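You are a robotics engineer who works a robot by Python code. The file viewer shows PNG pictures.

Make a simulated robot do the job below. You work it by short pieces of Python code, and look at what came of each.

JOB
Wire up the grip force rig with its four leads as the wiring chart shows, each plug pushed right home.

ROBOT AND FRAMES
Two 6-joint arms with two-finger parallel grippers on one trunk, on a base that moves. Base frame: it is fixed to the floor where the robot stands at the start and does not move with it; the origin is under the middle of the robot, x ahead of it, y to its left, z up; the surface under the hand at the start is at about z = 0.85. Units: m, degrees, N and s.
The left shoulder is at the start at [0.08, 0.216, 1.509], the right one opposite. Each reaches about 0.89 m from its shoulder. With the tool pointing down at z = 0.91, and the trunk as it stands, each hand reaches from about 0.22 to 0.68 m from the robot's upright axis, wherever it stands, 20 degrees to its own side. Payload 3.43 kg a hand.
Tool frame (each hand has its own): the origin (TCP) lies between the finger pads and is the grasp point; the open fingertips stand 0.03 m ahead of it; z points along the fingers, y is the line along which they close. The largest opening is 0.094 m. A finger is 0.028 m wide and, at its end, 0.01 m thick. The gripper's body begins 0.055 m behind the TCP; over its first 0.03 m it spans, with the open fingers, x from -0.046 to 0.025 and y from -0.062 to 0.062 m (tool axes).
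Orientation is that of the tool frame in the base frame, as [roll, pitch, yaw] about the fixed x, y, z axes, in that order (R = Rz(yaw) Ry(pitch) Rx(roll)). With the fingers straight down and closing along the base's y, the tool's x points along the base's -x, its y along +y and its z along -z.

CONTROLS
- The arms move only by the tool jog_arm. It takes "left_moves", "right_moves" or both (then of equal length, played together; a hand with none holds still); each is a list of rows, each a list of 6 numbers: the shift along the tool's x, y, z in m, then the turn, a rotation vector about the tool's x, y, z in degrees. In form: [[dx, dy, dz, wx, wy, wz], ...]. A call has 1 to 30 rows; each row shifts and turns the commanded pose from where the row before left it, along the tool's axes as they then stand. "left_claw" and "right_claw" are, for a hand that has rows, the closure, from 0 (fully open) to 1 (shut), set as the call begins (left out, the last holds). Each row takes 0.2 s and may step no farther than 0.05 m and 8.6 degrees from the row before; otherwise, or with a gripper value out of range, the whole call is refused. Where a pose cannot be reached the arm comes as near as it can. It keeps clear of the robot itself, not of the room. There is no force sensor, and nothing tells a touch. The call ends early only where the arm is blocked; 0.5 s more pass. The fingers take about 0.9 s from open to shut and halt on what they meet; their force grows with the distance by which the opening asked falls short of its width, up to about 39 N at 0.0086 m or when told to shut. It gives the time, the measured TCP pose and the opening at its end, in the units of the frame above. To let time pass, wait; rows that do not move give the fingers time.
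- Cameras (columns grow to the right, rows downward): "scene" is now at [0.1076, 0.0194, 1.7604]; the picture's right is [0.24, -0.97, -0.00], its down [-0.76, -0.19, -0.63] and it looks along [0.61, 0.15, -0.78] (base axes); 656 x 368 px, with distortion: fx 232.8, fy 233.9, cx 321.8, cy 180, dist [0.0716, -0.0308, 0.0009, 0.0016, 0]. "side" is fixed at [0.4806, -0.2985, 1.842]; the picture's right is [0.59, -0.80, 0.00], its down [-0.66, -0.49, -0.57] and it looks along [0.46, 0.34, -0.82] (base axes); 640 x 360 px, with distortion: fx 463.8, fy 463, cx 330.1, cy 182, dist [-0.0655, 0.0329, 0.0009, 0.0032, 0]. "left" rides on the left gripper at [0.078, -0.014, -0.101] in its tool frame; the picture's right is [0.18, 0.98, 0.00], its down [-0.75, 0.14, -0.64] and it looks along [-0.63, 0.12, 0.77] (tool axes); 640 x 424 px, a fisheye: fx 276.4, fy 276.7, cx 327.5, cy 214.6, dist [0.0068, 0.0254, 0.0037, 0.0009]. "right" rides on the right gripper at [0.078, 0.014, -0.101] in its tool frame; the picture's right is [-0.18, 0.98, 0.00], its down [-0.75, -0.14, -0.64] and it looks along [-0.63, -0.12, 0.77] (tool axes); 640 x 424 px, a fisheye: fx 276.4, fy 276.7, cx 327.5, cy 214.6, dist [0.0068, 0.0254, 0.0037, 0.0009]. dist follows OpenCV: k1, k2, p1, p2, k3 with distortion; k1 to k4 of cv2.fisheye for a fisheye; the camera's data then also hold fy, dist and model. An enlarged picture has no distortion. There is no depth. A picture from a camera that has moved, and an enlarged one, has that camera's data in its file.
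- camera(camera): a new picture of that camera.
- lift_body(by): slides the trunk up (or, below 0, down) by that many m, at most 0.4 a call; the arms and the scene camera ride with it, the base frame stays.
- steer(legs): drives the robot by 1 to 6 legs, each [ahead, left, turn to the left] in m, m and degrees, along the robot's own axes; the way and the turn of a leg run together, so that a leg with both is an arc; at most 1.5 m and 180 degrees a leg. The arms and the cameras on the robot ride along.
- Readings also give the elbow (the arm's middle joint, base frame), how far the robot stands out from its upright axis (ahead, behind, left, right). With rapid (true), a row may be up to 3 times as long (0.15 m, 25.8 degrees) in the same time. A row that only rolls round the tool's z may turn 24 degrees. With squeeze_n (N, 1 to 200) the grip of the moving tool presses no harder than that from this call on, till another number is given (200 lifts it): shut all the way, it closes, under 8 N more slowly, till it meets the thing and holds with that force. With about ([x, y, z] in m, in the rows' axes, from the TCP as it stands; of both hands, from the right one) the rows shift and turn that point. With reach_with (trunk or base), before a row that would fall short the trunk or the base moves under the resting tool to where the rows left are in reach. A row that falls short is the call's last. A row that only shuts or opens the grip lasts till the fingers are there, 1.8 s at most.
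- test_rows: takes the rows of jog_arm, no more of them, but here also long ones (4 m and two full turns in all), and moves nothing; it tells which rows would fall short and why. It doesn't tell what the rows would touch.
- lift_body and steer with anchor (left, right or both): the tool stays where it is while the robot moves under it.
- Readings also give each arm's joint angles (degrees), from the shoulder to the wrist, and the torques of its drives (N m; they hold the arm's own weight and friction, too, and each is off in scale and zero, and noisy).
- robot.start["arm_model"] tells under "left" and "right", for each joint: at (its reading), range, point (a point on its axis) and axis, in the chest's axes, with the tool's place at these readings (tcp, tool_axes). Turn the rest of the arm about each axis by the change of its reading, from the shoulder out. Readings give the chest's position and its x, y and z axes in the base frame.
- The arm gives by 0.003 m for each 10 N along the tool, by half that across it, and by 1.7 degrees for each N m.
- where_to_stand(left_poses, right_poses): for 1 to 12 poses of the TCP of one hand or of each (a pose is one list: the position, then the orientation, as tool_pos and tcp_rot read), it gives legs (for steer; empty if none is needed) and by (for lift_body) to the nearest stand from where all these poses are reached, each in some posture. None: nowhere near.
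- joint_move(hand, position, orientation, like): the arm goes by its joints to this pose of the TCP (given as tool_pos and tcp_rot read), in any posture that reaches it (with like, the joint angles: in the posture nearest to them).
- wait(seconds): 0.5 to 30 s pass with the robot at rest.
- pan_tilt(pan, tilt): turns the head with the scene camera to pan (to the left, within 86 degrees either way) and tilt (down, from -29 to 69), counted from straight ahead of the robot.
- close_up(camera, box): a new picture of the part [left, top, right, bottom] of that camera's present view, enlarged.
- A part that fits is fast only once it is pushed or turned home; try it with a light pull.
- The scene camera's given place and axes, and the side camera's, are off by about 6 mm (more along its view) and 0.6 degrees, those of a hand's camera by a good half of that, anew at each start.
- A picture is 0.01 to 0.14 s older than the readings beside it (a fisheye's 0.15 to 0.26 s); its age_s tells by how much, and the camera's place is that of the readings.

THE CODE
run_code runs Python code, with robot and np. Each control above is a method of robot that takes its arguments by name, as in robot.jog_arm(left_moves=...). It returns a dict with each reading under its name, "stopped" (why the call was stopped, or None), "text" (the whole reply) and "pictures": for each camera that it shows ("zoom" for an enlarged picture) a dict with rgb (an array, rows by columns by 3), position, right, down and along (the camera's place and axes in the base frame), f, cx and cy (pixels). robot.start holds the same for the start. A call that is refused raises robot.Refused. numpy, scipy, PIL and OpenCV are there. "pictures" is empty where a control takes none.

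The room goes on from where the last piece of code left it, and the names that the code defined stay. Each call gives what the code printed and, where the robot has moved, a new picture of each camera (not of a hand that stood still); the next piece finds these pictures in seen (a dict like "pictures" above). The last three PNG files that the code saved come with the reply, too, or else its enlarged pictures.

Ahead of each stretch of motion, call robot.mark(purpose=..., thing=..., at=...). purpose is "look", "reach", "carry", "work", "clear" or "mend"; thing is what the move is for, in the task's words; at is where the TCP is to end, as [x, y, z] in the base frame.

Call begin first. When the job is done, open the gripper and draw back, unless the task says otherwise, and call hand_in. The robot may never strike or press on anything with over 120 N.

Request:
begin()

```text
The code runs in /workdir/runs/start0.
t: 0.0
left_tool_pos: [0.5605, 0.1663, 0.9999]
left_tcp_rot: [179.9, 0.0, -179.9]
left_opening: 0.0942
left_joint angles: [-5.9, 20.9, 0.0, 79.7, 0.0, -100.6, 5.9]
left_joint torques: [0.9, 11.59, 0.68, 5.78, 0.23, -0.22, 0.26]
left_elbow: [0.2403, 0.2004, 1.1858]
right_tool_pos: [0.5774, -0.3276, 1.0987]
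right_tcp_rot: [179.9, -0.1, 180.0]
right_opening: 0.0942
right_joint angles: [12.8, 28.5, 0.0, 85.9, 0.0, -114.4, -12.8]
right_joint torques: [-0.03, 17.32, 1.1, 6.44, -0.03, 0.09, -0.03]
right_elbow: [0.2807, -0.2601, 1.2068]
trunk travel left (down, up): [-0.84, 0.0]
robot x, y, heading: [0.0017, 0.004, 0.0]
stands out: [0.625, 0.332, 0.304, 0.391]
chest position: [-0.0003, 0.0002, 1.5075]
chest axes: [[1.0, 0.0, -0.0003], [0.0, 1.0, 0.0], [0.0003, 0.0, 1.0]]
head pan, tilt: [14.1, 51.2]
at 0 s; pictures: scene, right, left, side
```

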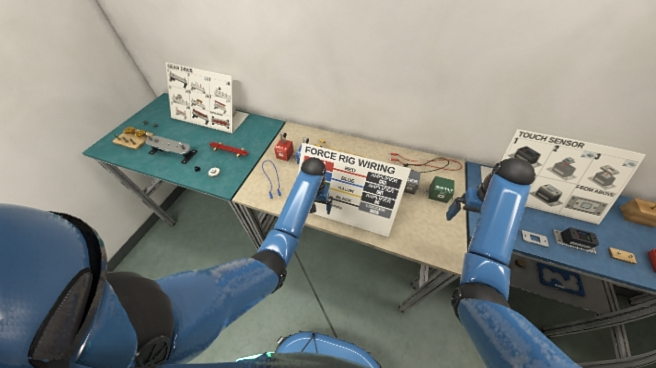

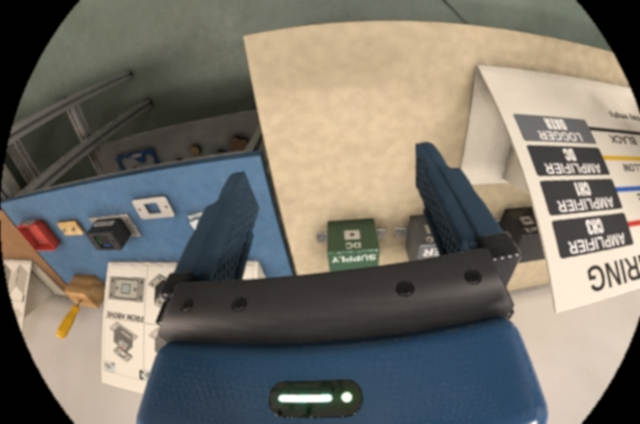

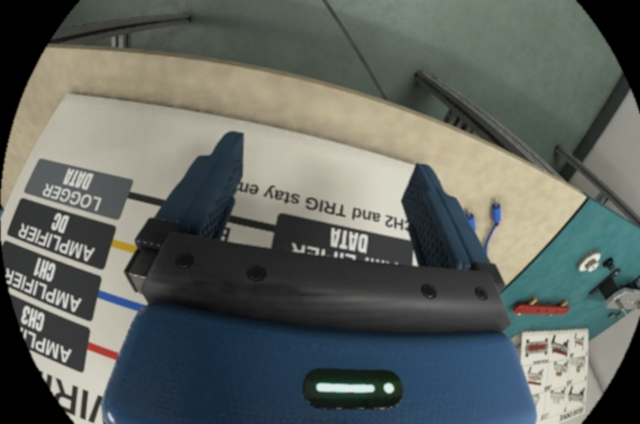

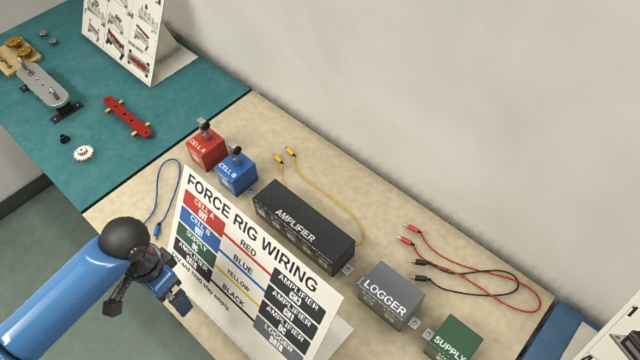

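```python
from PIL import Image
import cv2
def save(p,n):
    Image.fromarray(p['rgb']).save(n)
r=robot.close_up(camera='side',box=[150,160,370,360]); save(r['pictures']['zoom'],'a.png')
r=robot.close_up(camera='side',box=[170,100,390,290]); save(r['pictures']['zoom'],'b.png')
r=robot.close_up(camera='side',box=[330,200,570,360]); save(r['pictures']['zoom'],'c.png')
print(r['text']); print({k:v for k,v in r['pictures']['zoom'].items() if k!='rgb'}, r['pictures']['zoom']['rgb'].shape)
print(robot.start['arm_model'])
print(robot.start.keys())
```

```text
2.19 times; it has an f, cx and cy of its own
{'position': array([ 0.4806, -0.2985,  1.842 ]), 'right': array([ 0.5947, -0.804 ,  0.    ]), 'down': array([-0.6594, -0.4877, -0.5722]), 'along': array([ 0.46  ,  0.3403, -0.8201]), 'f': 1017.3, 'cx': 53.1, 'cy': -39.7, 'age_s': 0.047} (358, 640, 3)
{'left': {'at': [-5.88, 20.88, 0.0, 79.68, 0.0, -100.56, 5.88], 'range': [[-107.0, 107.0], [-66.0, 124.0], [0.0, 0.0], [2.0, 147.0], [-164.0, 164.0], [-115.0, 115.0], [-172.0, 172.0]], 'point': [[0.0796, 0.2157, 0.1021], [0.0796, 0.2157, 0.0002], [0.1182, 0.2117, -0.1014], [0.2426, 0.1989, -0.3252], [0.3487, 0.188, -0.3429], [0.5599, 0.1662, -0.3033], [0.5599, 0.1662, -0.3733]], 'axis': [[-0.0003, 0.0, 1.0], [-0.1025, -0.9947, 0.0], [0.0, 0.0, 0.0], [-0.1025, -0.9947, 0.0], [-0.9779, 0.1007, -0.1835], [-0.1025, -0.9947, 0.0], [-0.0002, 0.0, 1.0]], 'slides': [False, False, False, False, False, False, False], 'tcp': [0.5599, 0.1662, -0.5083], 'tool_axes': [[-1.0, 0.0, -0.0002], [0.0, 1.0, 0.0], [0.0002, 0.0, -1.0]]}, 'right': {'at': [12.81, 28.48, 0.0, 85.89, -0.01, -114.36, -12.81], 'range': [[-107.0, 107.0], [-66.0, 124.0], [0.0, 0.0], [2.0, 147.0], [-164.0, 164.0], [-115.0, 115.0], [-172.0, 172.0]], 'point': [[0.0796, -0.2156, 0.1021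], [0.0796, -0.2156, 0.0002], [0.1302, -0.2271, -0.0953], [0.2799, -0.2611, -0.3006], [0.3851, -0.285, -0.2924], [0.5769, -0.3286, -0.2032], [0.5769, -0.3287, -0.2732]], 'axis': [[0.0003, 0.0, -1.0], [-0.2217, -0.9751, 0.0], [0.0, 0.0, 0.0], [-0.2217, -0.9751, 0.0], [0.8881, -0.202, 0.4128], [-0.2218, -0.9751, 0.0001], [0.0003, -0.0001, -1.0]], 'slides': [False, False, False, False, False, False, False], 'tcp': [0.5769, -0.3287, -0.4082], 'tool_axes': [[-1.0, 0.0001, -0.0003], [0.0001, 1.0, -0.0001], [0.0003, -0.0001, -1.0]]}}
dict_keys(['stopped', 'text', 't', 'left_tool_pos', 'left_tcp_rot', 'left_opening', 'left_joint angles', 'left_joint torques', 'left_elbow', 'right_tool_pos', 'right_tcp_rot', 'right_opening', 'right_joint angles', 'right_joint torques', 'right_elbow', 'trunk travel left (down, up)', 'robot x, y, heading', 'stands out', 'chest position', 'chest axes', 'head pan, tilt', 'pictures', 'arm_model'])
at 0 s; pictures: a.png, b.png, c.png
```

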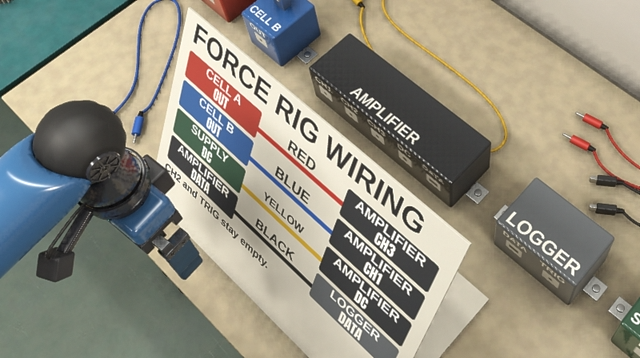

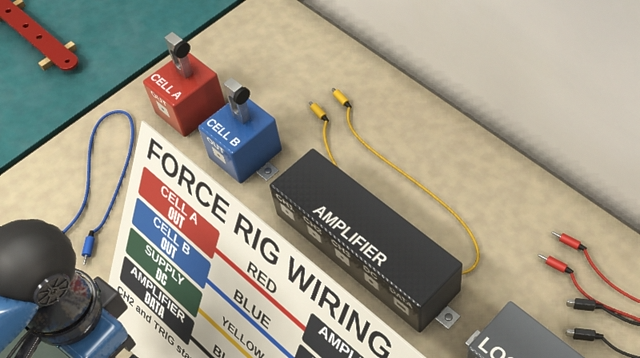

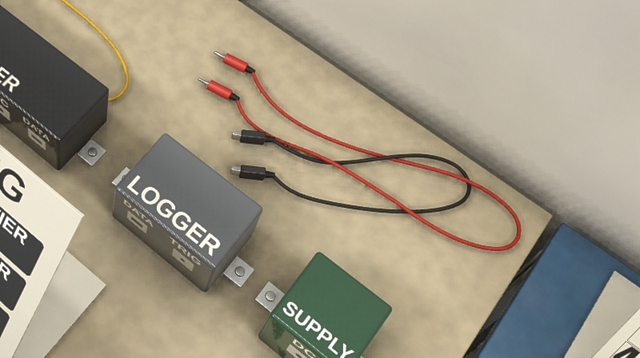

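```python
def zoom(cam,box,n=None):
    r=robot.close_up(camera=cam,box=box); p=r['pictures']['zoom']
    if n: save(p,n)
    return p
Z={}
Z['amp']=zoom('side',[245,180,365,285],'a.png')
Z['cells']=zoom('side',[175,110,305,205],'b.png')
Z['log']=zoom('side',[350,255,490,360],'c.png')
for k,v in robot.start['pictures'].items(): print(k,{a:b for a,b in v.items() if a!='rgb'})
```

```text
scene {'position': array([0.1076, 0.0194, 1.7604]), 'right': array([ 2.444e-01, -9.697e-01, -1.000e-04]), 'down': array([-0.7563, -0.1906, -0.6258]), 'along': array([ 0.6068,  0.153 , -0.78  ]), 'f': 232.8, 'cx': 321.8, 'cy': 180.0, 'fy': 233.9, 'dist': array([ 0.0716, -0.0308,  0.0009,  0.0016,  0.    ]), 'model': 'radial', 'age_s': 0.017}
right {'position': array([ 0.4999, -0.3139,  1.1999]), 'right': array([1.842e-01, 9.829e-01, 5.000e-04]), 'down': array([ 0.7542, -0.1417,  0.6412]), 'along': array([ 0.6303, -0.1177, -0.7674]), 'f': 276.4, 'cx': 327.5, 'cy': 214.6, 'fy': 276.7, 'dist': array([0.0068, 0.0254, 0.0037, 0.0009]), 'model': 'fisheye', 'age_s': 0.236}
left {'position': array([0.4819, 0.1511, 1.1006]), 'right': array([-1.838e-01,  9.830e-01,  9.000e-04]), 'down': array([0.7536, 0.1403, 0.6422]), 'along': array([ 0.6311,  0.1186, -0.7666]), 'f': 276.4, 'cx': 327.5, 'cy': 214.6, 'fy': 276.7, 'dist': array([0.0068, 0.0254, 0.0037, 0.0009]), 'model': 'fisheye', 'age_s': 0.213}
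side {'position': array([ 0.4806, -0.2985,  1.842 ]), 'right': array([ 0.5947, -0.804 ,  0.    ]), 'down': array([-0.6594, -0.4877, -0.5722]), 'along': array([ 0.46  ,  0.3403, -0.8201]), 'f': 463.8, 'cx': 330.1, 'cy': 182.0, 'fy': 463.0, 'dist': array([-0.0655,  0.0329,  0.0009,  0.0032,  0.    ]), 'model': 'radial', 'age_s': 0.047}
at 0 s; pictures: a.png, b.png, c.png
```

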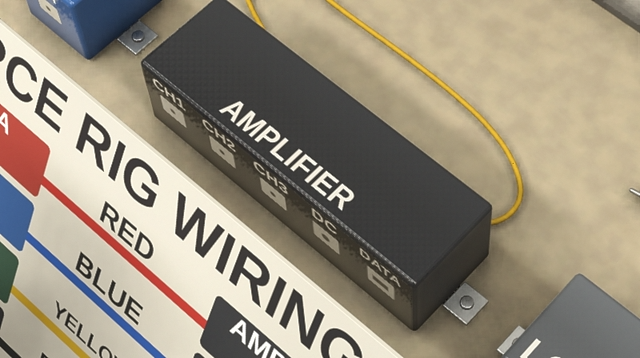

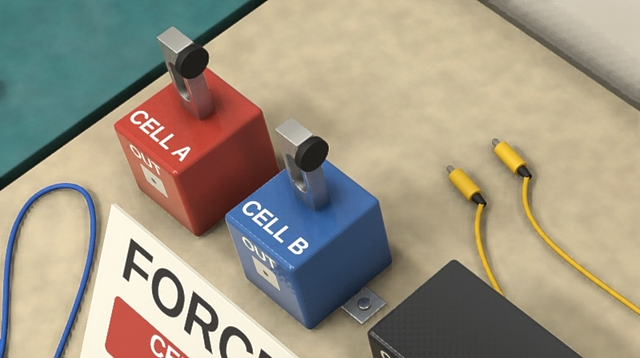

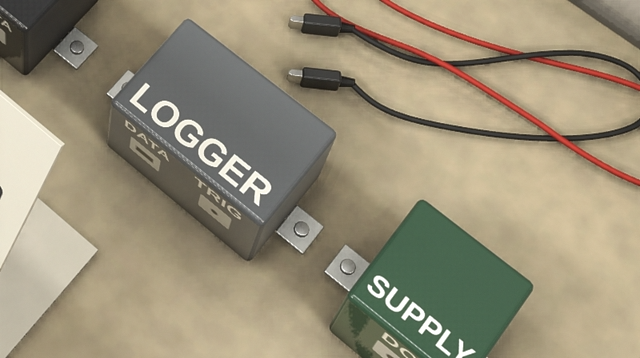

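```python
Z['s1']=zoom('scene',[230,110,480,270],'a.png')
Z['s2']=zoom('scene',[250,125,345,210],'b.png')
Z['s3']=zoom('scene',[375,140,475,215],'c.png')
```

```text
at 0 s; pictures: a.png, b.png, c.png
```

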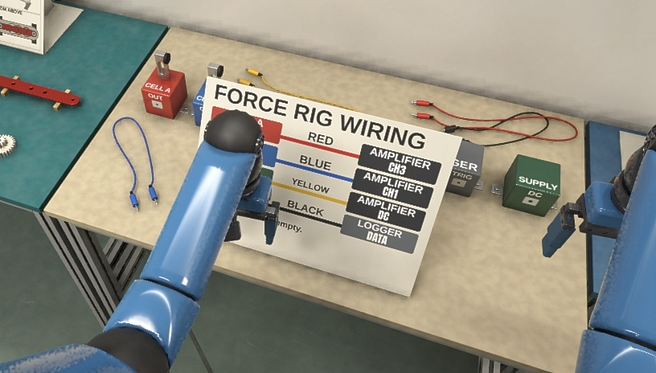

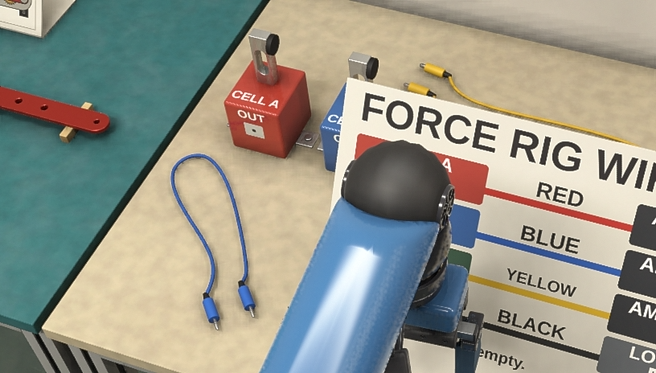

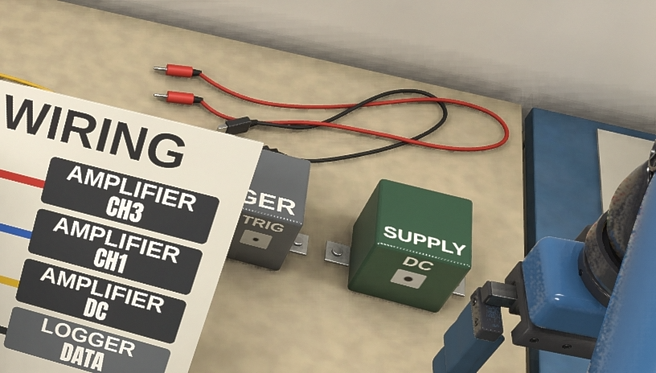

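```python
def ray(p,u,v):
    fx=p['f']; fy=p.get('fy',fx)
    if 'dist' in p and p.get('model')=='fisheye':
        K=np.array([[fx,0,p['cx']],[0,fy,p['cy']],[0,0,1.]])
        xd=(u-p['cx'])/fx; yd=(v-p['cy'])/fy; td=np.hypot(xd,yd); k=p['dist']; t=td
        for i in range(30):
            f=t*(1+k[0]*t**2+k[1]*t**4+k[2]*t**6+k[3]*t**8)-td
            df=1+3*k[0]*t**2+5*k[1]*t**4+7*k[2]*t**6+9*k[3]*t**8
            t-=f/df
        s=np.sin(t)/max(td,1e-9); d=np.array([xd*s,yd*s,np.cos(t)])
    elif 'dist' in p:
        K=np.array([[fx,0,p['cx']],[0,fy,p['cy']],[0,0,1.]])
        x,y=cv2.undistortPointsIter(np.array([[[u,v]]],float),K,np.array(p['dist'],float),None,None,(3,100,1e-9))[0,0]
        d=np.array([x,y,1.])
    else:
        d=np.array([(u-p['cx'])/fx,(v-p['cy'])/fy,1.])
    d=d[0]*np.array(p['right'])+d[1]*np.array(p['down'])+d[2]*np.array(p['along'])
    return np.array(p['position'],float),d/np.linalg.norm(d)
def proj(p,X):
    X=np.array(X,float)-p['position']
    c=np.array([X@p['right'],X@p['down'],X@p['along']])
    fx=p['f']; fy=p.get('fy',fx)
    if 'dist' in p and p.get('model')=='fisheye':
        r=np.hypot(c[0],c[1]); t=np.arctan2(r,c[2]); k=p['dist']
        td=t*(1+k[0]*t**2+k[1]*t**4+k[2]*t**6+k[3]*t**8)
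        return np.array([p['cx']+fx*td*c[0]/r,p['cy']+fy*td*c[1]/r])
    x,y=c[0]/c[2],c[1]/c[2]
    if 'dist' in p:
        k1,k2,p1,p2,k3=p['dist']; r2=x*x+y*y; g=1+k1*r2+k2*r2*r2+k3*r2**3
        x,y=x*g+2*p1*x*y+p2*(r2+2*x*x), y*g+p1*(r2+2*y*y)+2*p2*x*y
    return np.array([p['cx']+fx*x,p['cy']+fy*y])
def onz(p,u,v,z):
    o,d=ray(p,u,v); return o+d*(z-o[2])/d[2]
def onx(p,u,v,x):
    o,d=ray(p,u,v); return o+d*(x-o[0])/d[0]
def tri(*obs):
    A=np.zeros((3,3)); b=np.zeros(3); rs=[]
    for p,u,v in obs:
        o,d=ray(p,u,v); M=np.eye(3)-np.outer(d,d); A+=M; b+=M@o; rs.append((o,M))
    X=np.linalg.solve(A,b)
    return X,[round(float(np.linalg.norm(M@(X-o))),4) for o,M in rs]
np.set_printoptions(precision=4,suppress=True)
S0=robot.start['pictures']
Z['chart']=zoom('side',[150,160,370,360])
Z['rb']=zoom('side',[330,200,570,360])
print('cellA sock',tri((Z['cells'],154,180),(Z['s2'],254,130)))
print('cellA bottom front right',tri((Z['cells'],197,237),(Z['s2'],285,158)))
print('cellA top front left',tri((Z['cells'],114,124),(Z['s2'],224,99)))
print('cellA top back right',tri((Z['cells'],263,107),(Z['s2'],305,71)))
print('cell A knob',tri((Z['cells'],193,61),(Z['s2'],272,44)))
print('chart TL',tri((Z['cells'],114,204),(Z['s2'],348,78)))
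print('chart TR',tri((Z['log'],64,144),(Z['s3'],264,142)))
print('trig',tri((Z['log'],214,212),(Z['s3'],256,240)))
print('red1',tri((Z['rb'],235,62),(Z['s3'],180,71)))
print('red2',tri((Z['rb'],218,90),(Z['s3'],180,97)))
print('yel1',tri((Z['cells'],510,155),(Z['s2'],433,69)))
print('yel2',tri((Z['cells'],464,182),(Z['s2'],419,89)))
print('supply top back left',tri((Z['log'],424,199),(Z['s3'],381,180)))
print('supply top back right',tri((Z['log'],533,286),(Z['s3'],466,196)))
print('supply top front left',tri((Z['log'],350,293),(Z['s3'],351,239)))
print('table corner',tri((S0['side'],251,91),(Z['s1'],169,25)))
print('table corner',tri((S0['side'],82,214),(Z['s1'],45,212)))
print('table corner',tri((Z['rb'],552,215),(Z['s3'],521,104)))
```

```text
cellA sock (array([0.863 , 0.4171, 0.9167]), [0.0095, 0.0095])
cellA bottom front right (array([0.8593, 0.3824, 0.8831]), [0.0095, 0.0095])
cellA top front left (array([0.8668, 0.448 , 0.9526]), [0.011, 0.011])
cellA top back right (array([0.9376, 0.3778, 0.9499]), [0.0092, 0.0092])
cell A knob (array([0.9108, 0.4006, 1.0065]), [0.0101, 0.0101])
chart TL (array([0.7511, 0.2566, 1.1318]), [0.0079, 0.0079])
chart TR (array([ 0.7111, -0.1537,  1.1415]), [0.005, 0.005])
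trig (array([ 0.7993, -0.2071,  0.9288]), [0.0053, 0.0053])
red1 (array([ 1.0205, -0.1349,  0.9045]), [0.0069, 0.0069])
red2 (array([ 0.9812, -0.1373,  0.9059]), [0.0076, 0.0076])
yel1 (array([1.0398, 0.2507, 0.8913]), [0.0102, 0.0102])
yel2 (array([1.    , 0.2589, 0.893 ]), [0.009, 0.009])
supply top back left (array([ 0.8662, -0.304 ,  0.9626]), [0.0052, 0.0052])
supply top back right (array([ 0.8568, -0.3737,  0.9698]), [0.0078, 0.0078])
supply top front left (array([ 0.8065, -0.2901,  0.9398]), [0.0125, 0.0125])
table corner (array([1.148 , 0.4915, 0.8931]), [0.0152, 0.0152])
table corner (array([0.5832, 0.5534, 0.8664]), [0.0051, 0.0051])
table corner (array([ 1.0515, -0.4645,  0.911 ]), [0.0057, 0.0057])
at 0 s; pictures: 011_zoom.png, 012_zoom.png
```

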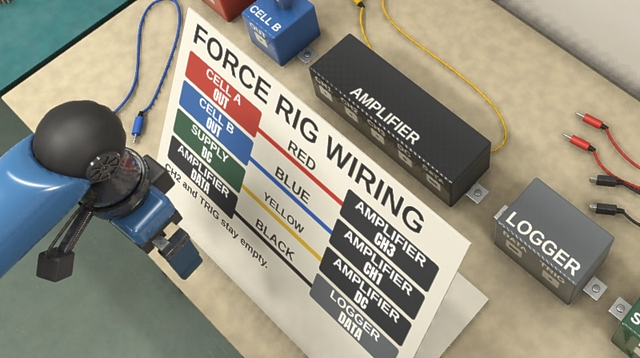

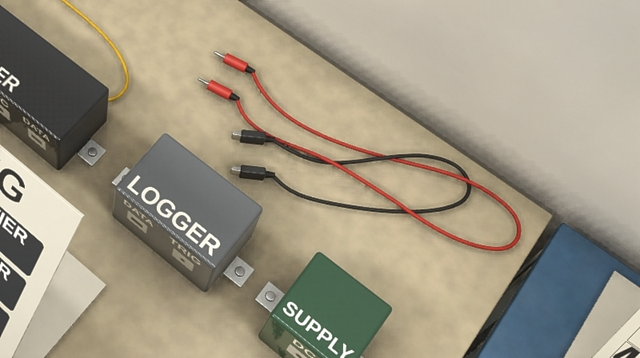

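```python
Z['r1']=zoom('right',[440,40,640,330],'a.png')
Z['r2']=zoom('right',[290,180,450,290],'b.png')
Z['l1']=zoom('left',[430,160,600,300],'c.png')
for k in ['r1','r2','l1']: print({a:b for a,b in Z[k].items() if a!='rgb'},Z[k]['rgb'].shape)
```

```text
{'position': array([ 0.4999, -0.3139,  1.1999]), 'right': array([0.1842, 0.9829, 0.0005]), 'down': array([ 0.7542, -0.1417,  0.6412]), 'along': array([ 0.6303, -0.1177, -0.7674]), 'f': 149.2, 'cx': 319.8, 'cy': 319.8, 'age_s': 0.236} (640, 640, 3)
{'position': array([ 0.4999, -0.3139,  1.1999]), 'right': array([0.1842, 0.9829, 0.0005]), 'down': array([ 0.7542, -0.1417,  0.6412]), 'along': array([ 0.6303, -0.1177, -0.7674]), 'f': 1023.2, 'cx': 142.9, 'cy': 235.7, 'age_s': 0.236} (640, 640, 3)
{'position': array([0.4819, 0.1511, 1.1006]), 'right': array([-0.1838,  0.983 ,  0.0009]), 'down': array([0.7536, 0.1403, 0.6422]), 'along': array([ 0.6311,  0.1186, -0.7666]), 'f': 588.8, 'cx': -229.0, 'cy': 268.7, 'age_s': 0.213} (640, 640, 3)
at 0 s; pictures: a.png, b.png, c.png
```

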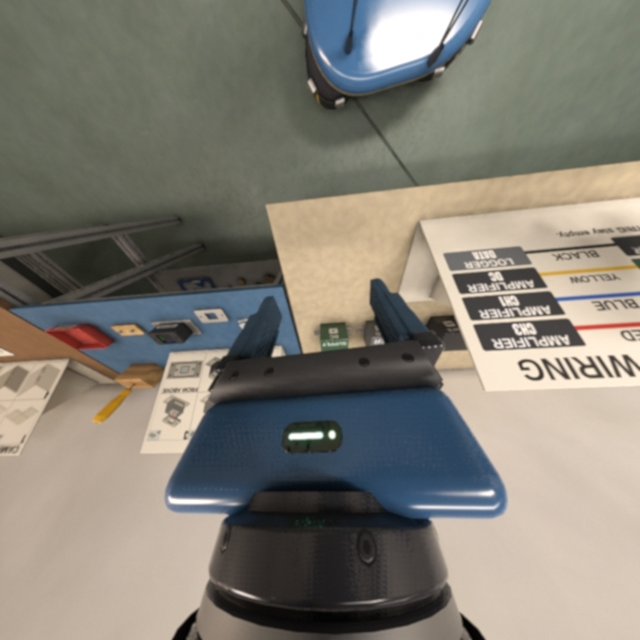

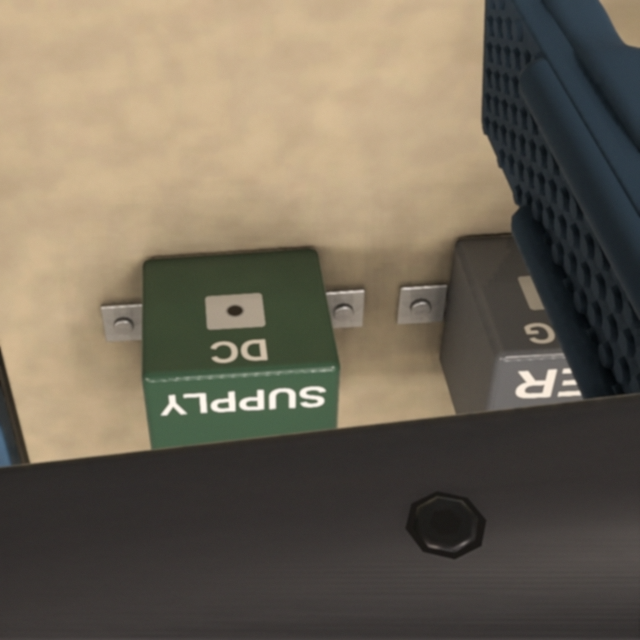

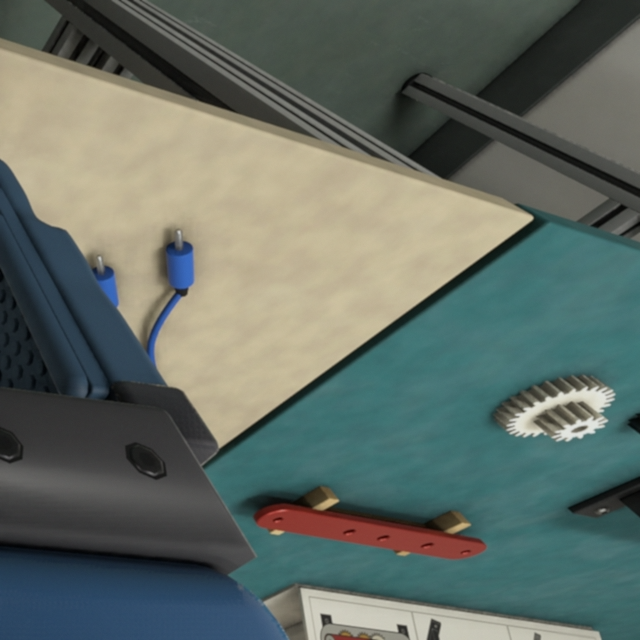

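```python
def stitch(cam,base,box,scale=4,step=None):
    # pinhole mosaic of camera's view over box (pixels), at f=scale*f0
    f=base['f']*scale
    H,W=base['rgb'].shape[:2]
    tw,th=W/scale,H/scale
    if base.get('model')=='fisheye': th=tw
    tiles=[]
    xs=np.linspace(box[0],box[2]-tw,max(1,int(np.ceil((box[2]-box[0]-tw)/(tw*0.8)))+1))
    ys=np.linspace(box[1],box[3]-th,max(1,int(np.ceil((box[3]-box[1]-th)/(th*0.8)))+1))
    for y in ys:
        for x in xs:
            tiles.append(robot.close_up(camera=cam,box=[float(x),float(y),float(x+tw),float(y+th)])['pictures']['zoom'])
    lo=np.min([[(0-t['cx'])/t['f'],(0-t['cy'])/t['f']] for t in tiles],0)
    hi=np.max([[(t['rgb'].shape[1]-t['cx'])/t['f'],(t['rgb'].shape[0]-t['cy'])/t['f']] for t in tiles],0)
    cx,cy=-lo*f; w,h=((hi-lo)*f).astype(int)
    out=np.zeros((h,w,3),np.uint8)
    for t in tiles:
        s=f/t['f']; M=np.array([[s,0,cx-s*t['cx']],[0,s,cy-s*t['cy']]])
        im=cv2.warpAffine(t['rgb'],M,(w,h),flags=cv2.INTER_CUBIC)
        m=cv2.warpAffine(np.full(t['rgb'].shape[:2],255,np.uint8),M,(w,h))
        m=cv2.erode(m,np.ones((5,5)))>250
        out[m]=im[m]
    p={k:tiles[0][k] for k in ['position','right','down','along']}; p.update(f=f,cx=cx,cy=cy,rgb=out)
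    return p
HS=stitch('side',S0['side'],[60,70,600,360],4)
HC=stitch('scene',S0['scene'],[220,110,490,290],6)
print(HS['rgb'].shape,HC['rgb'].shape)
save(HS,'a.png'); save(HC,'b.png')
```

```text
(1194, 2220, 3) (1069, 1588, 3)
at 0 s; pictures: b.png
```

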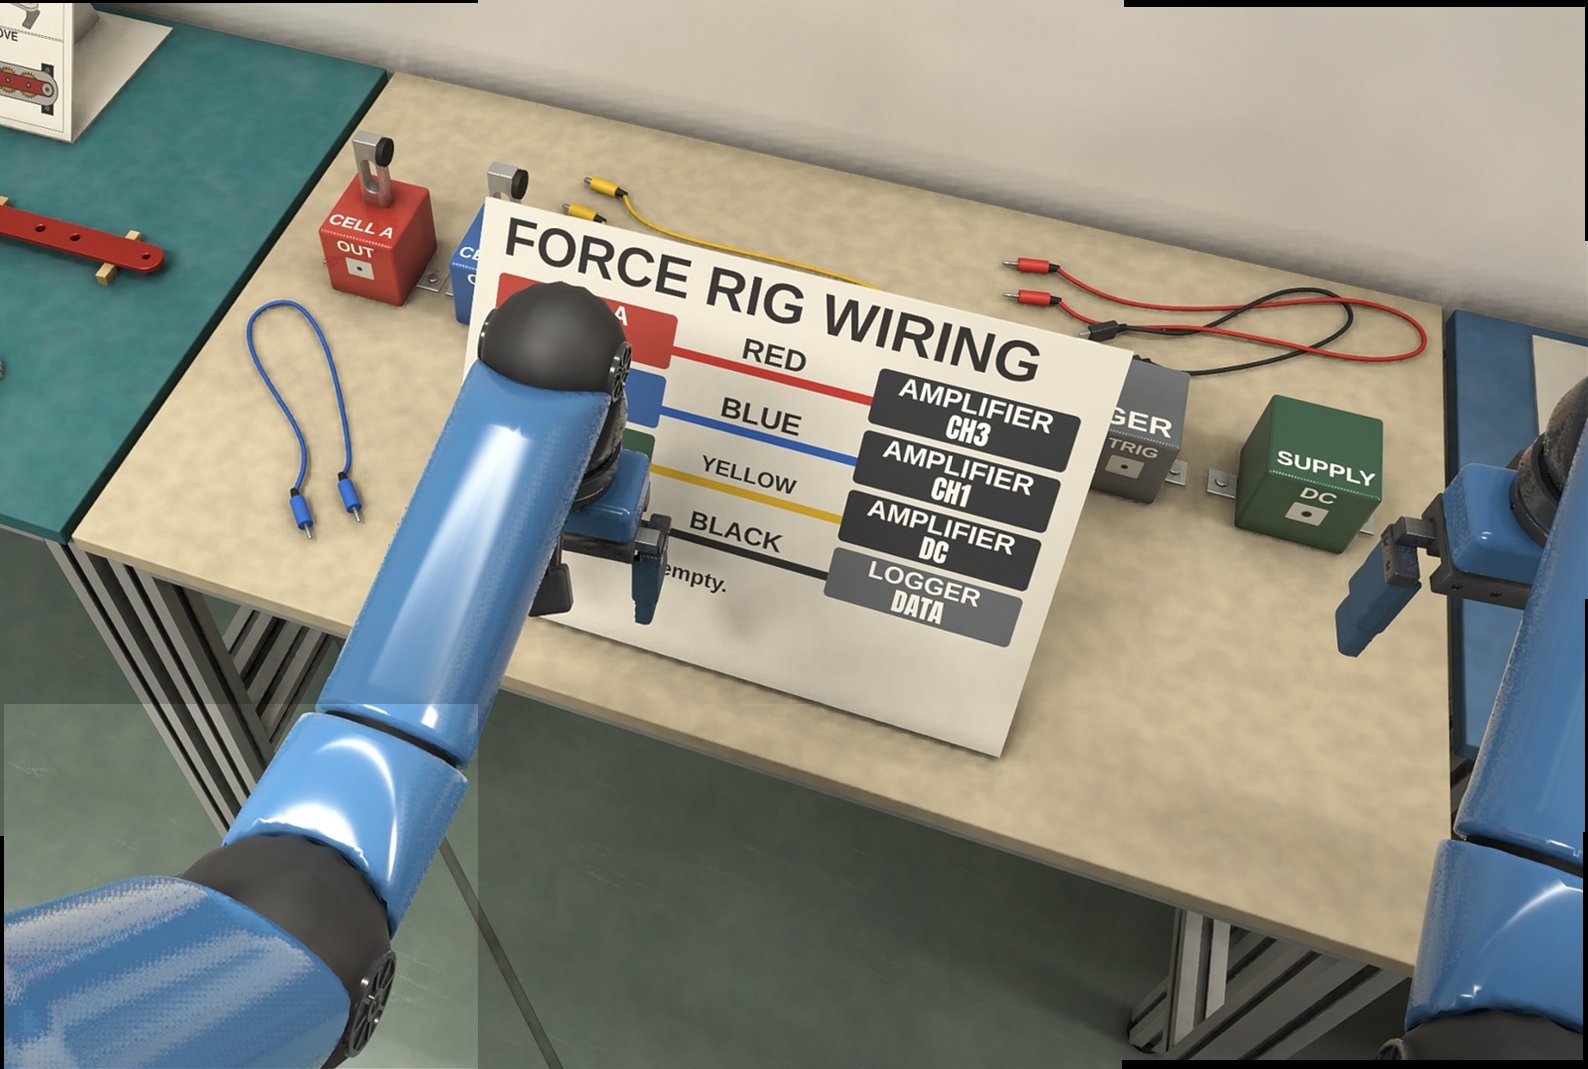

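View /workdir/runs/start0/a.png

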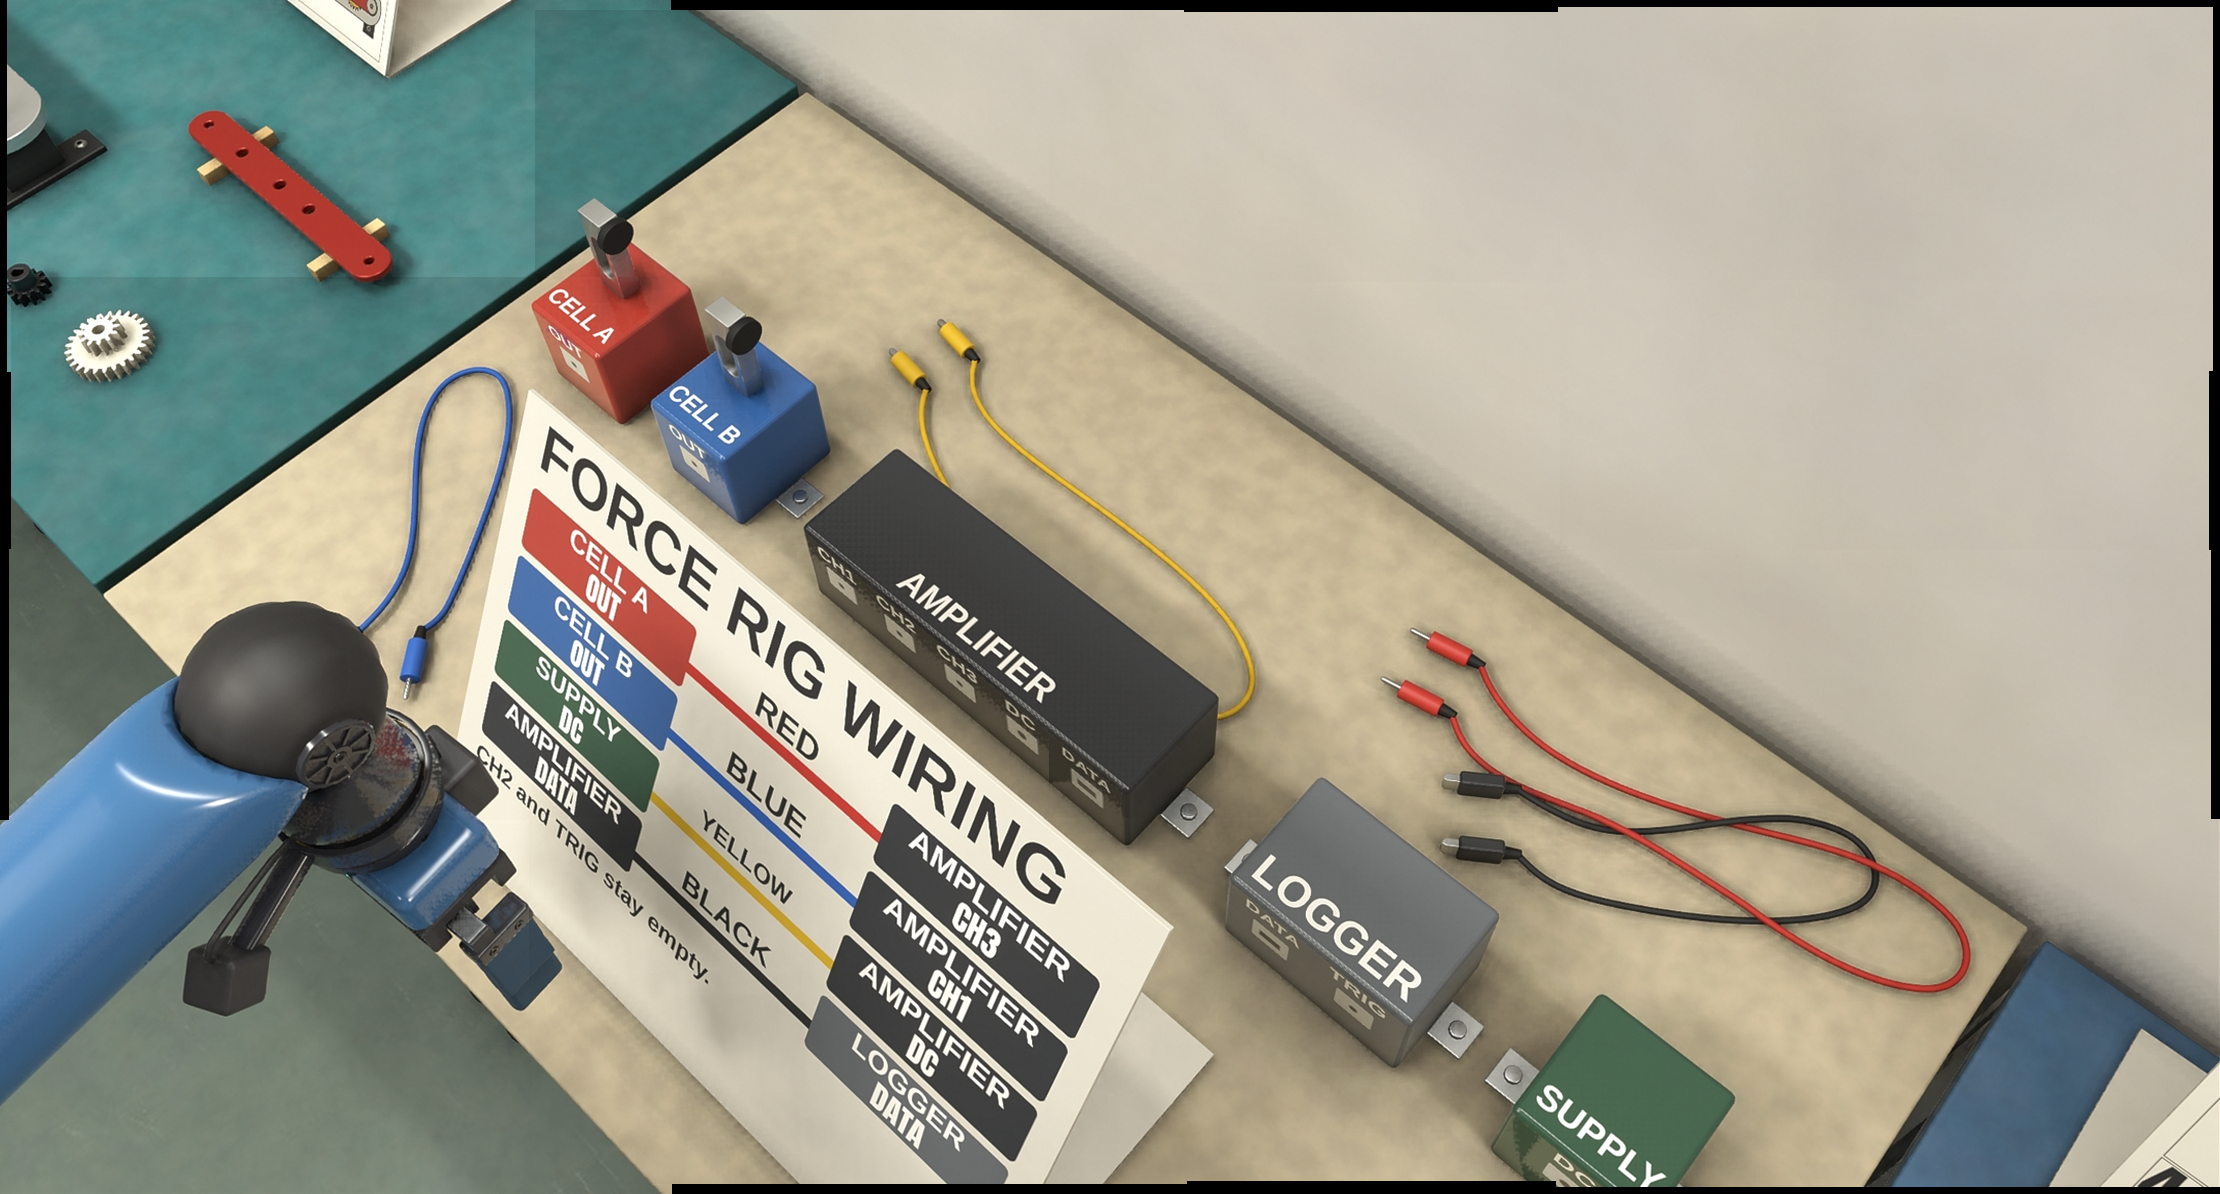

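```python
Z['r3']=zoom('right',[450,50,570,200],'a.png')
Z['r4']=zoom('right',[500,190,630,320],'b.png')
Z['l2']=zoom('left',[20,80,160,220],'c.png')
for k in ['r3','r4','l2']: print(Z[k]['f'],Z[k]['cx'],Z[k]['cy'])
```

```text
733.9 -348.0 675.4
562.4 -402.7 178.2
294.1 630.5 630.5
at 0 s; pictures: a.png, b.png, c.png
```

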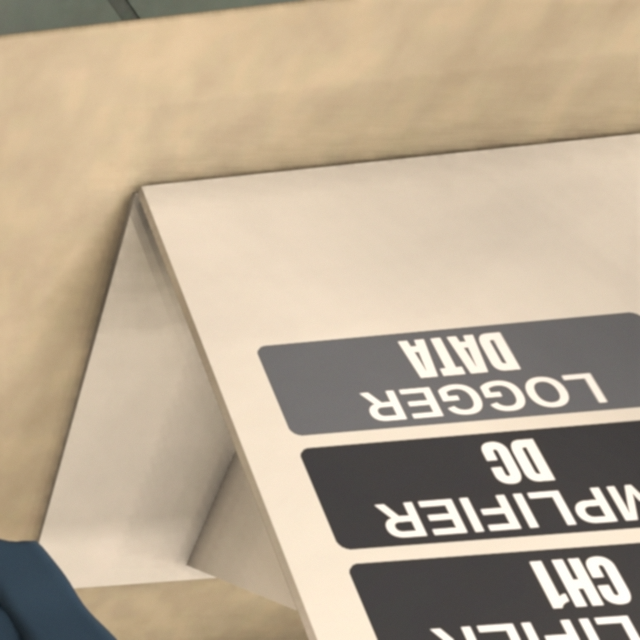

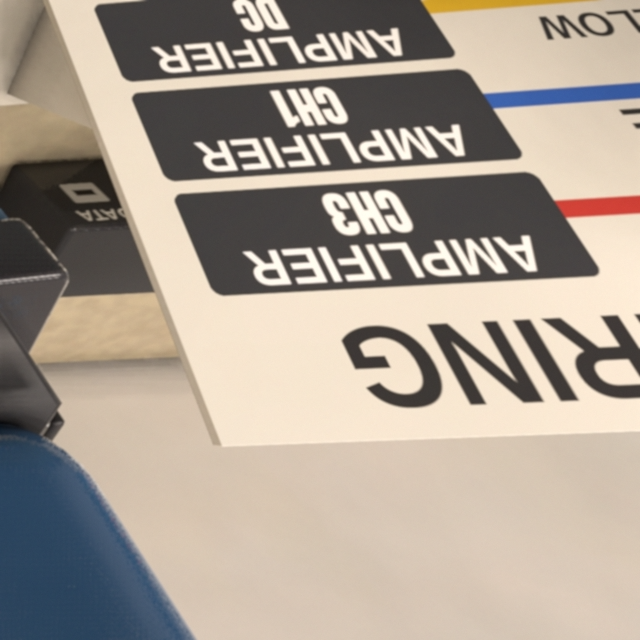

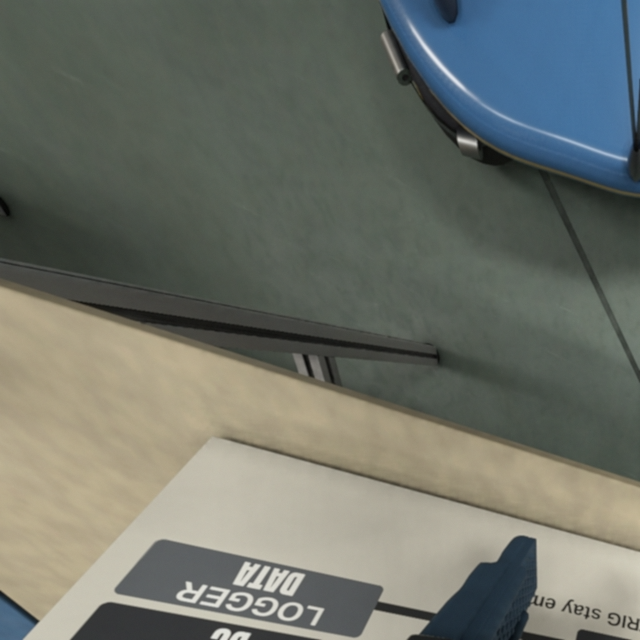

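```python
from scipy.spatial.transform import Rotation as Rot
from scipy.optimize import least_squares
def corr(p,c):
    # c: rotvec(cam axes, rad), shift (cam axes)
    R=np.array([p['right'],p['down'],p['along']]).T
    R2=R@Rot.from_rotvec(c[:3]).as_matrix()
    q=dict(p); q['right'],q['down'],q['along']=R2.T; q['position']=p['position']+R@c[3:6]
    return q
OBS={
 'tFL':[('side',HS,104,596),('scene',HC,73,539),('left',Z['l1'],534,217)],
 'tBL':[('side',HS,808,94),('scene',HC,395,72)],
 'tBR':[('side',HS,2027,928),('scene',HC,1441,306)],
 'cTL':[('side',HS,529,391),('scene',HC,486,199)],
 'cTR':[('side',HS,1170,930),('scene',HC,1133,353),('right',Z['r4'],220,445)],
 'cBR':[('scene',HC,1000,757),('right',Z['r3'],141,187),('left',Z['l2'],212,437)],
 'supL':[('side',HS,1513,1074),('scene',HC,1222,481),('right',Z['r2'],343,310)],
 'logR':[('side',HS,1457,1028),('right',Z['r2'],421,306),('scene',HC,1174,472)],
 'supDC':[('scene',HC,1307,514),('right',Z['r2'],235,311)],
 'trig':[('side',HS,1354,1008),('scene',HC,1124,467)],
 'cellA':[('side',HS,575,366),('scene',HC,359,269)],
 'bar1':[('side',HS,370,261),('scene',HC,146,257),('left',Z['l1'],277,519)],
 'bar2':[('side',HS,308,209),('scene',HC,75,237),('left',Z['l1'],350,533)],
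 'bar3':[('side',HS,279,184),('scene',HC,40,229),('left',Z['l1'],383,539)],
 'bLtip':[('scene',HC,310,539),('left',Z['l1'],179,231)],
 'bRtip':[('side',HS,407,697),('scene',HC,359,520),('left',Z['l1'],100,256)],
 'r1tip':[('side',HS,1411,630),('scene',HC,1004,263)],
 'r2tip':[('side',HS,1382,679),('scene',HC,1004,296)],
 'y1':[('side',HS,957,339),('scene',HC,603,186)],
 'knobA':[('side',HS,616,236),('scene',HC,385,152)],
 'knobB':[('side',HS,743,335),('scene',HC,520,184)],
 'redend':[('side',HS,880,839),('scene',HC,870,401),('right',Z['r4'],560,209)],
 'blueend':[('side',HS,853,901),('scene',HC,855,462),('right',Z['r4'],491,101)],
 'blackend':[('side',HS,811,1021),('scene',HC,826,576),('left',Z['l2'],378,606)],
 'ampDATA':[('side',HS,1087,789),('right',Z['r4'],88,193)],
}
cams=['side','scene','left','right']
names=list(OBS)
X0=np.array([tri(*[(p,u,v) for c,p,u,v in OBS[n]])[0] for n in names])
def res(x):
    C={c:x[6*i:6*i+6] for i,c in enumerate(cams)}; X=x[24:].reshape(-1,3); r=[]
    for n,P in zip(names,X):
        for c,p,u,v in OBS[n]:
            r+=list((proj(corr(p,C[c]),P)-[u,v])/1.5)
    for c in cams:
        s=1 if c in('side','scene') else 0.55
        r+=list(C[c][:3]/np.radians(0.45*s))+list(C[c][3:]/(np.array([0.004,0.004,0.007])*s))
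    zt=X[names.index('tFL')][2]
    for n in ['tBL','tBR']: r.append((X[names.index(n)][2]-zt)/0.001)
    r.append((X[names.index('cBR')][2]-zt-0.002)/0.002)
    r.append((X[names.index('cTL')][2]-X[names.index('cTR')][2])/0.001)
    r.append((X[names.index('supL')][2]-X[names.index('logR')][2])/0.001)
    return np.array(r)
sol=least_squares(res,np.r_[np.zeros(24),X0.ravel()],loss='soft_l1',x_scale=0.01)
CAL={c:sol.x[6*i:6*i+6] for i,c in enumerate(cams)}
for c in cams: print(c,np.degrees(CAL[c][:3]),CAL[c][3:])
P=dict(zip(names,sol.x[24:].reshape(-1,3)))
for n in names: print(n,P[n],[np.round(proj(corr(p,CAL[c]),P[n])-[u,v],1).tolist() for c,p,u,v in OBS[n]])
```

```text
side [ 0.283  -0.3111  0.2892] [ 0.0014 -0.0012 -0.0021]
scene [-0.6932 -0.3833  0.4658] [-0.0022  0.0016  0.0085]
left [-0.1702  0.1639 -0.1323] [-0.0003  0.0029  0.0014]
right [-0.1004 -0.0886 -0.2016] [-0.0007 -0.0025 -0.0031]
tFL [0.5837 0.5731 0.8513] [[0.2, 0.3], [-0.0, -1.3], [0.2, -0.4]]
tBL [1.1783 0.5175 0.8512] [[-0.7, -0.7], [1.3, 0.4]]
tBR [ 1.0837 -0.4731  0.8513] [[-0.1, -0.1], [0.3, 0.0]]
cTL [0.7549 0.2713 1.1145] [[0.2, 0.2], [-0.3, -0.1]]
cTR [ 0.7169 -0.1462  1.1144] [[-0.0, -0.2], [0.5, -0.0], [0.1, -0.2]]
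cBR [ 0.5687 -0.1323  0.8545] [[-0.3, 0.1], [-0.2, 0.2], [0.1, -0.3]]
supL [ 0.8436 -0.2838  0.8541] [[0.0, 0.2], [-0.8, 0.6], [-0.2, 0.6]]
logR [ 0.8471 -0.2476  0.8541] [[0.0, 0.7], [-0.1, -0.2], [-0.4, -2.6]]
supDC [ 0.7973 -0.3315  0.8923] [[0.2, -0.4], [0.0, -0.2]]
trig [ 0.8119 -0.2007  0.8891] [[-0.0, -0.0], [0.0, 0.1]]
cellA [0.8713 0.4381 0.8906] [[-0.2, -0.7], [0.5, 0.8]]
bar1 [0.8609 0.6387 0.869 ] [[-0.2, -0.1], [-0.0, 0.2], [-0.2, 0.1]]
bar2 [0.8666 0.7103 0.8716] [[0.2, 0.0], [-0.3, 0.4], [-0.1, 0.3]]
bar3 [0.8704 0.7468 0.8711] [[0.5, 0.4], [-0.0, -0.7], [0.5, -0.4]]
bLtip [0.6229 0.3921 0.8571] [[0.1, -0.4], [0.0, -0.3]]
bRtip [0.6475 0.3623 0.8556] [[-0.5, -0.0], [-0.7, 1.3], [-0.9, 0.9]]
r1tip [ 1.0411 -0.1007  0.8586] [[0.1, 0.3], [-0.2, -0.3]]
r2tip [ 1.003  -0.1039  0.8564] [[0.1, 0.3], [-0.3, -0.4]]
y1 [1.0555 0.269  0.8577] [[-0.1, -0.5], [0.4, 0.6]]
knobA [0.9198 0.4188 0.9851] [[0.0, 0.0], [-0.0, -0.0]]
knobB [0.9076 0.2997 0.9861] [[0.0, 0.1], [-0.1, -0.2]]
redend [ 0.6941 -0.0007  1.0524] [[-0.1, -1.6], [1.3, 1.1], [0.1, -0.3]]
blueend [0.6728 0.0024 1.0148] [[1.3, 0.1], [-0.6, 0.0], [0.3, -0.3]]
blackend [0.6305 0.0061 0.939 ] [[-0.0, 0.6], [-0.1, -0.0], [0.2, 0.8]]
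ampDATA [ 0.8265 -0.0149  0.8945] [[-0.9, 0.1], [-0.6, 0.7]]
at 0 s; pictures: none, as the robot has not moved
```

```python
def cz(cam,box,n=None):
    p=corr(zoom(cam,box,n),CAL[cam]); return p
HSc=corr(HS,CAL['side']); HCc=corr(HC,CAL['scene'])
def zoomat(cam,X,w=107,n=None,base=None):
    b=base if base is not None else (seen[cam] if cam in globals().get('seen',{}) else S0[cam])
    u,v=proj(corr(b,CAL[cam]),X); H,W=b['rgb'].shape[:2]
    h=w if b.get('model')=='fisheye' else w*H/W
    l=float(np.clip(u-w/2,0,W-w)); t=float(np.clip(v-h/2,0,H-h))
    return cz(cam,[l,t,l+w,t+h],n)
def big(p,n,s=2):
    Image.fromarray(cv2.resize(p['rgb'],None,fx=s,fy=s,interpolation=cv2.INTER_CUBIC)).save(n)
Z['pl']=zoomat('side',[0.99,-0.15,0.857],107); big(Z['pl'],'a.png')
Z['cr']=zoomat('side',[1.0,-0.33,0.857],107); big(Z['cr'],'b.png')
Z['gr']=zoomat('side',[0.55,0.166,1.11],180); big(Z['gr'],'c.png')
```

```text
at 0 s; pictures: a.png, b.png, c.png
```

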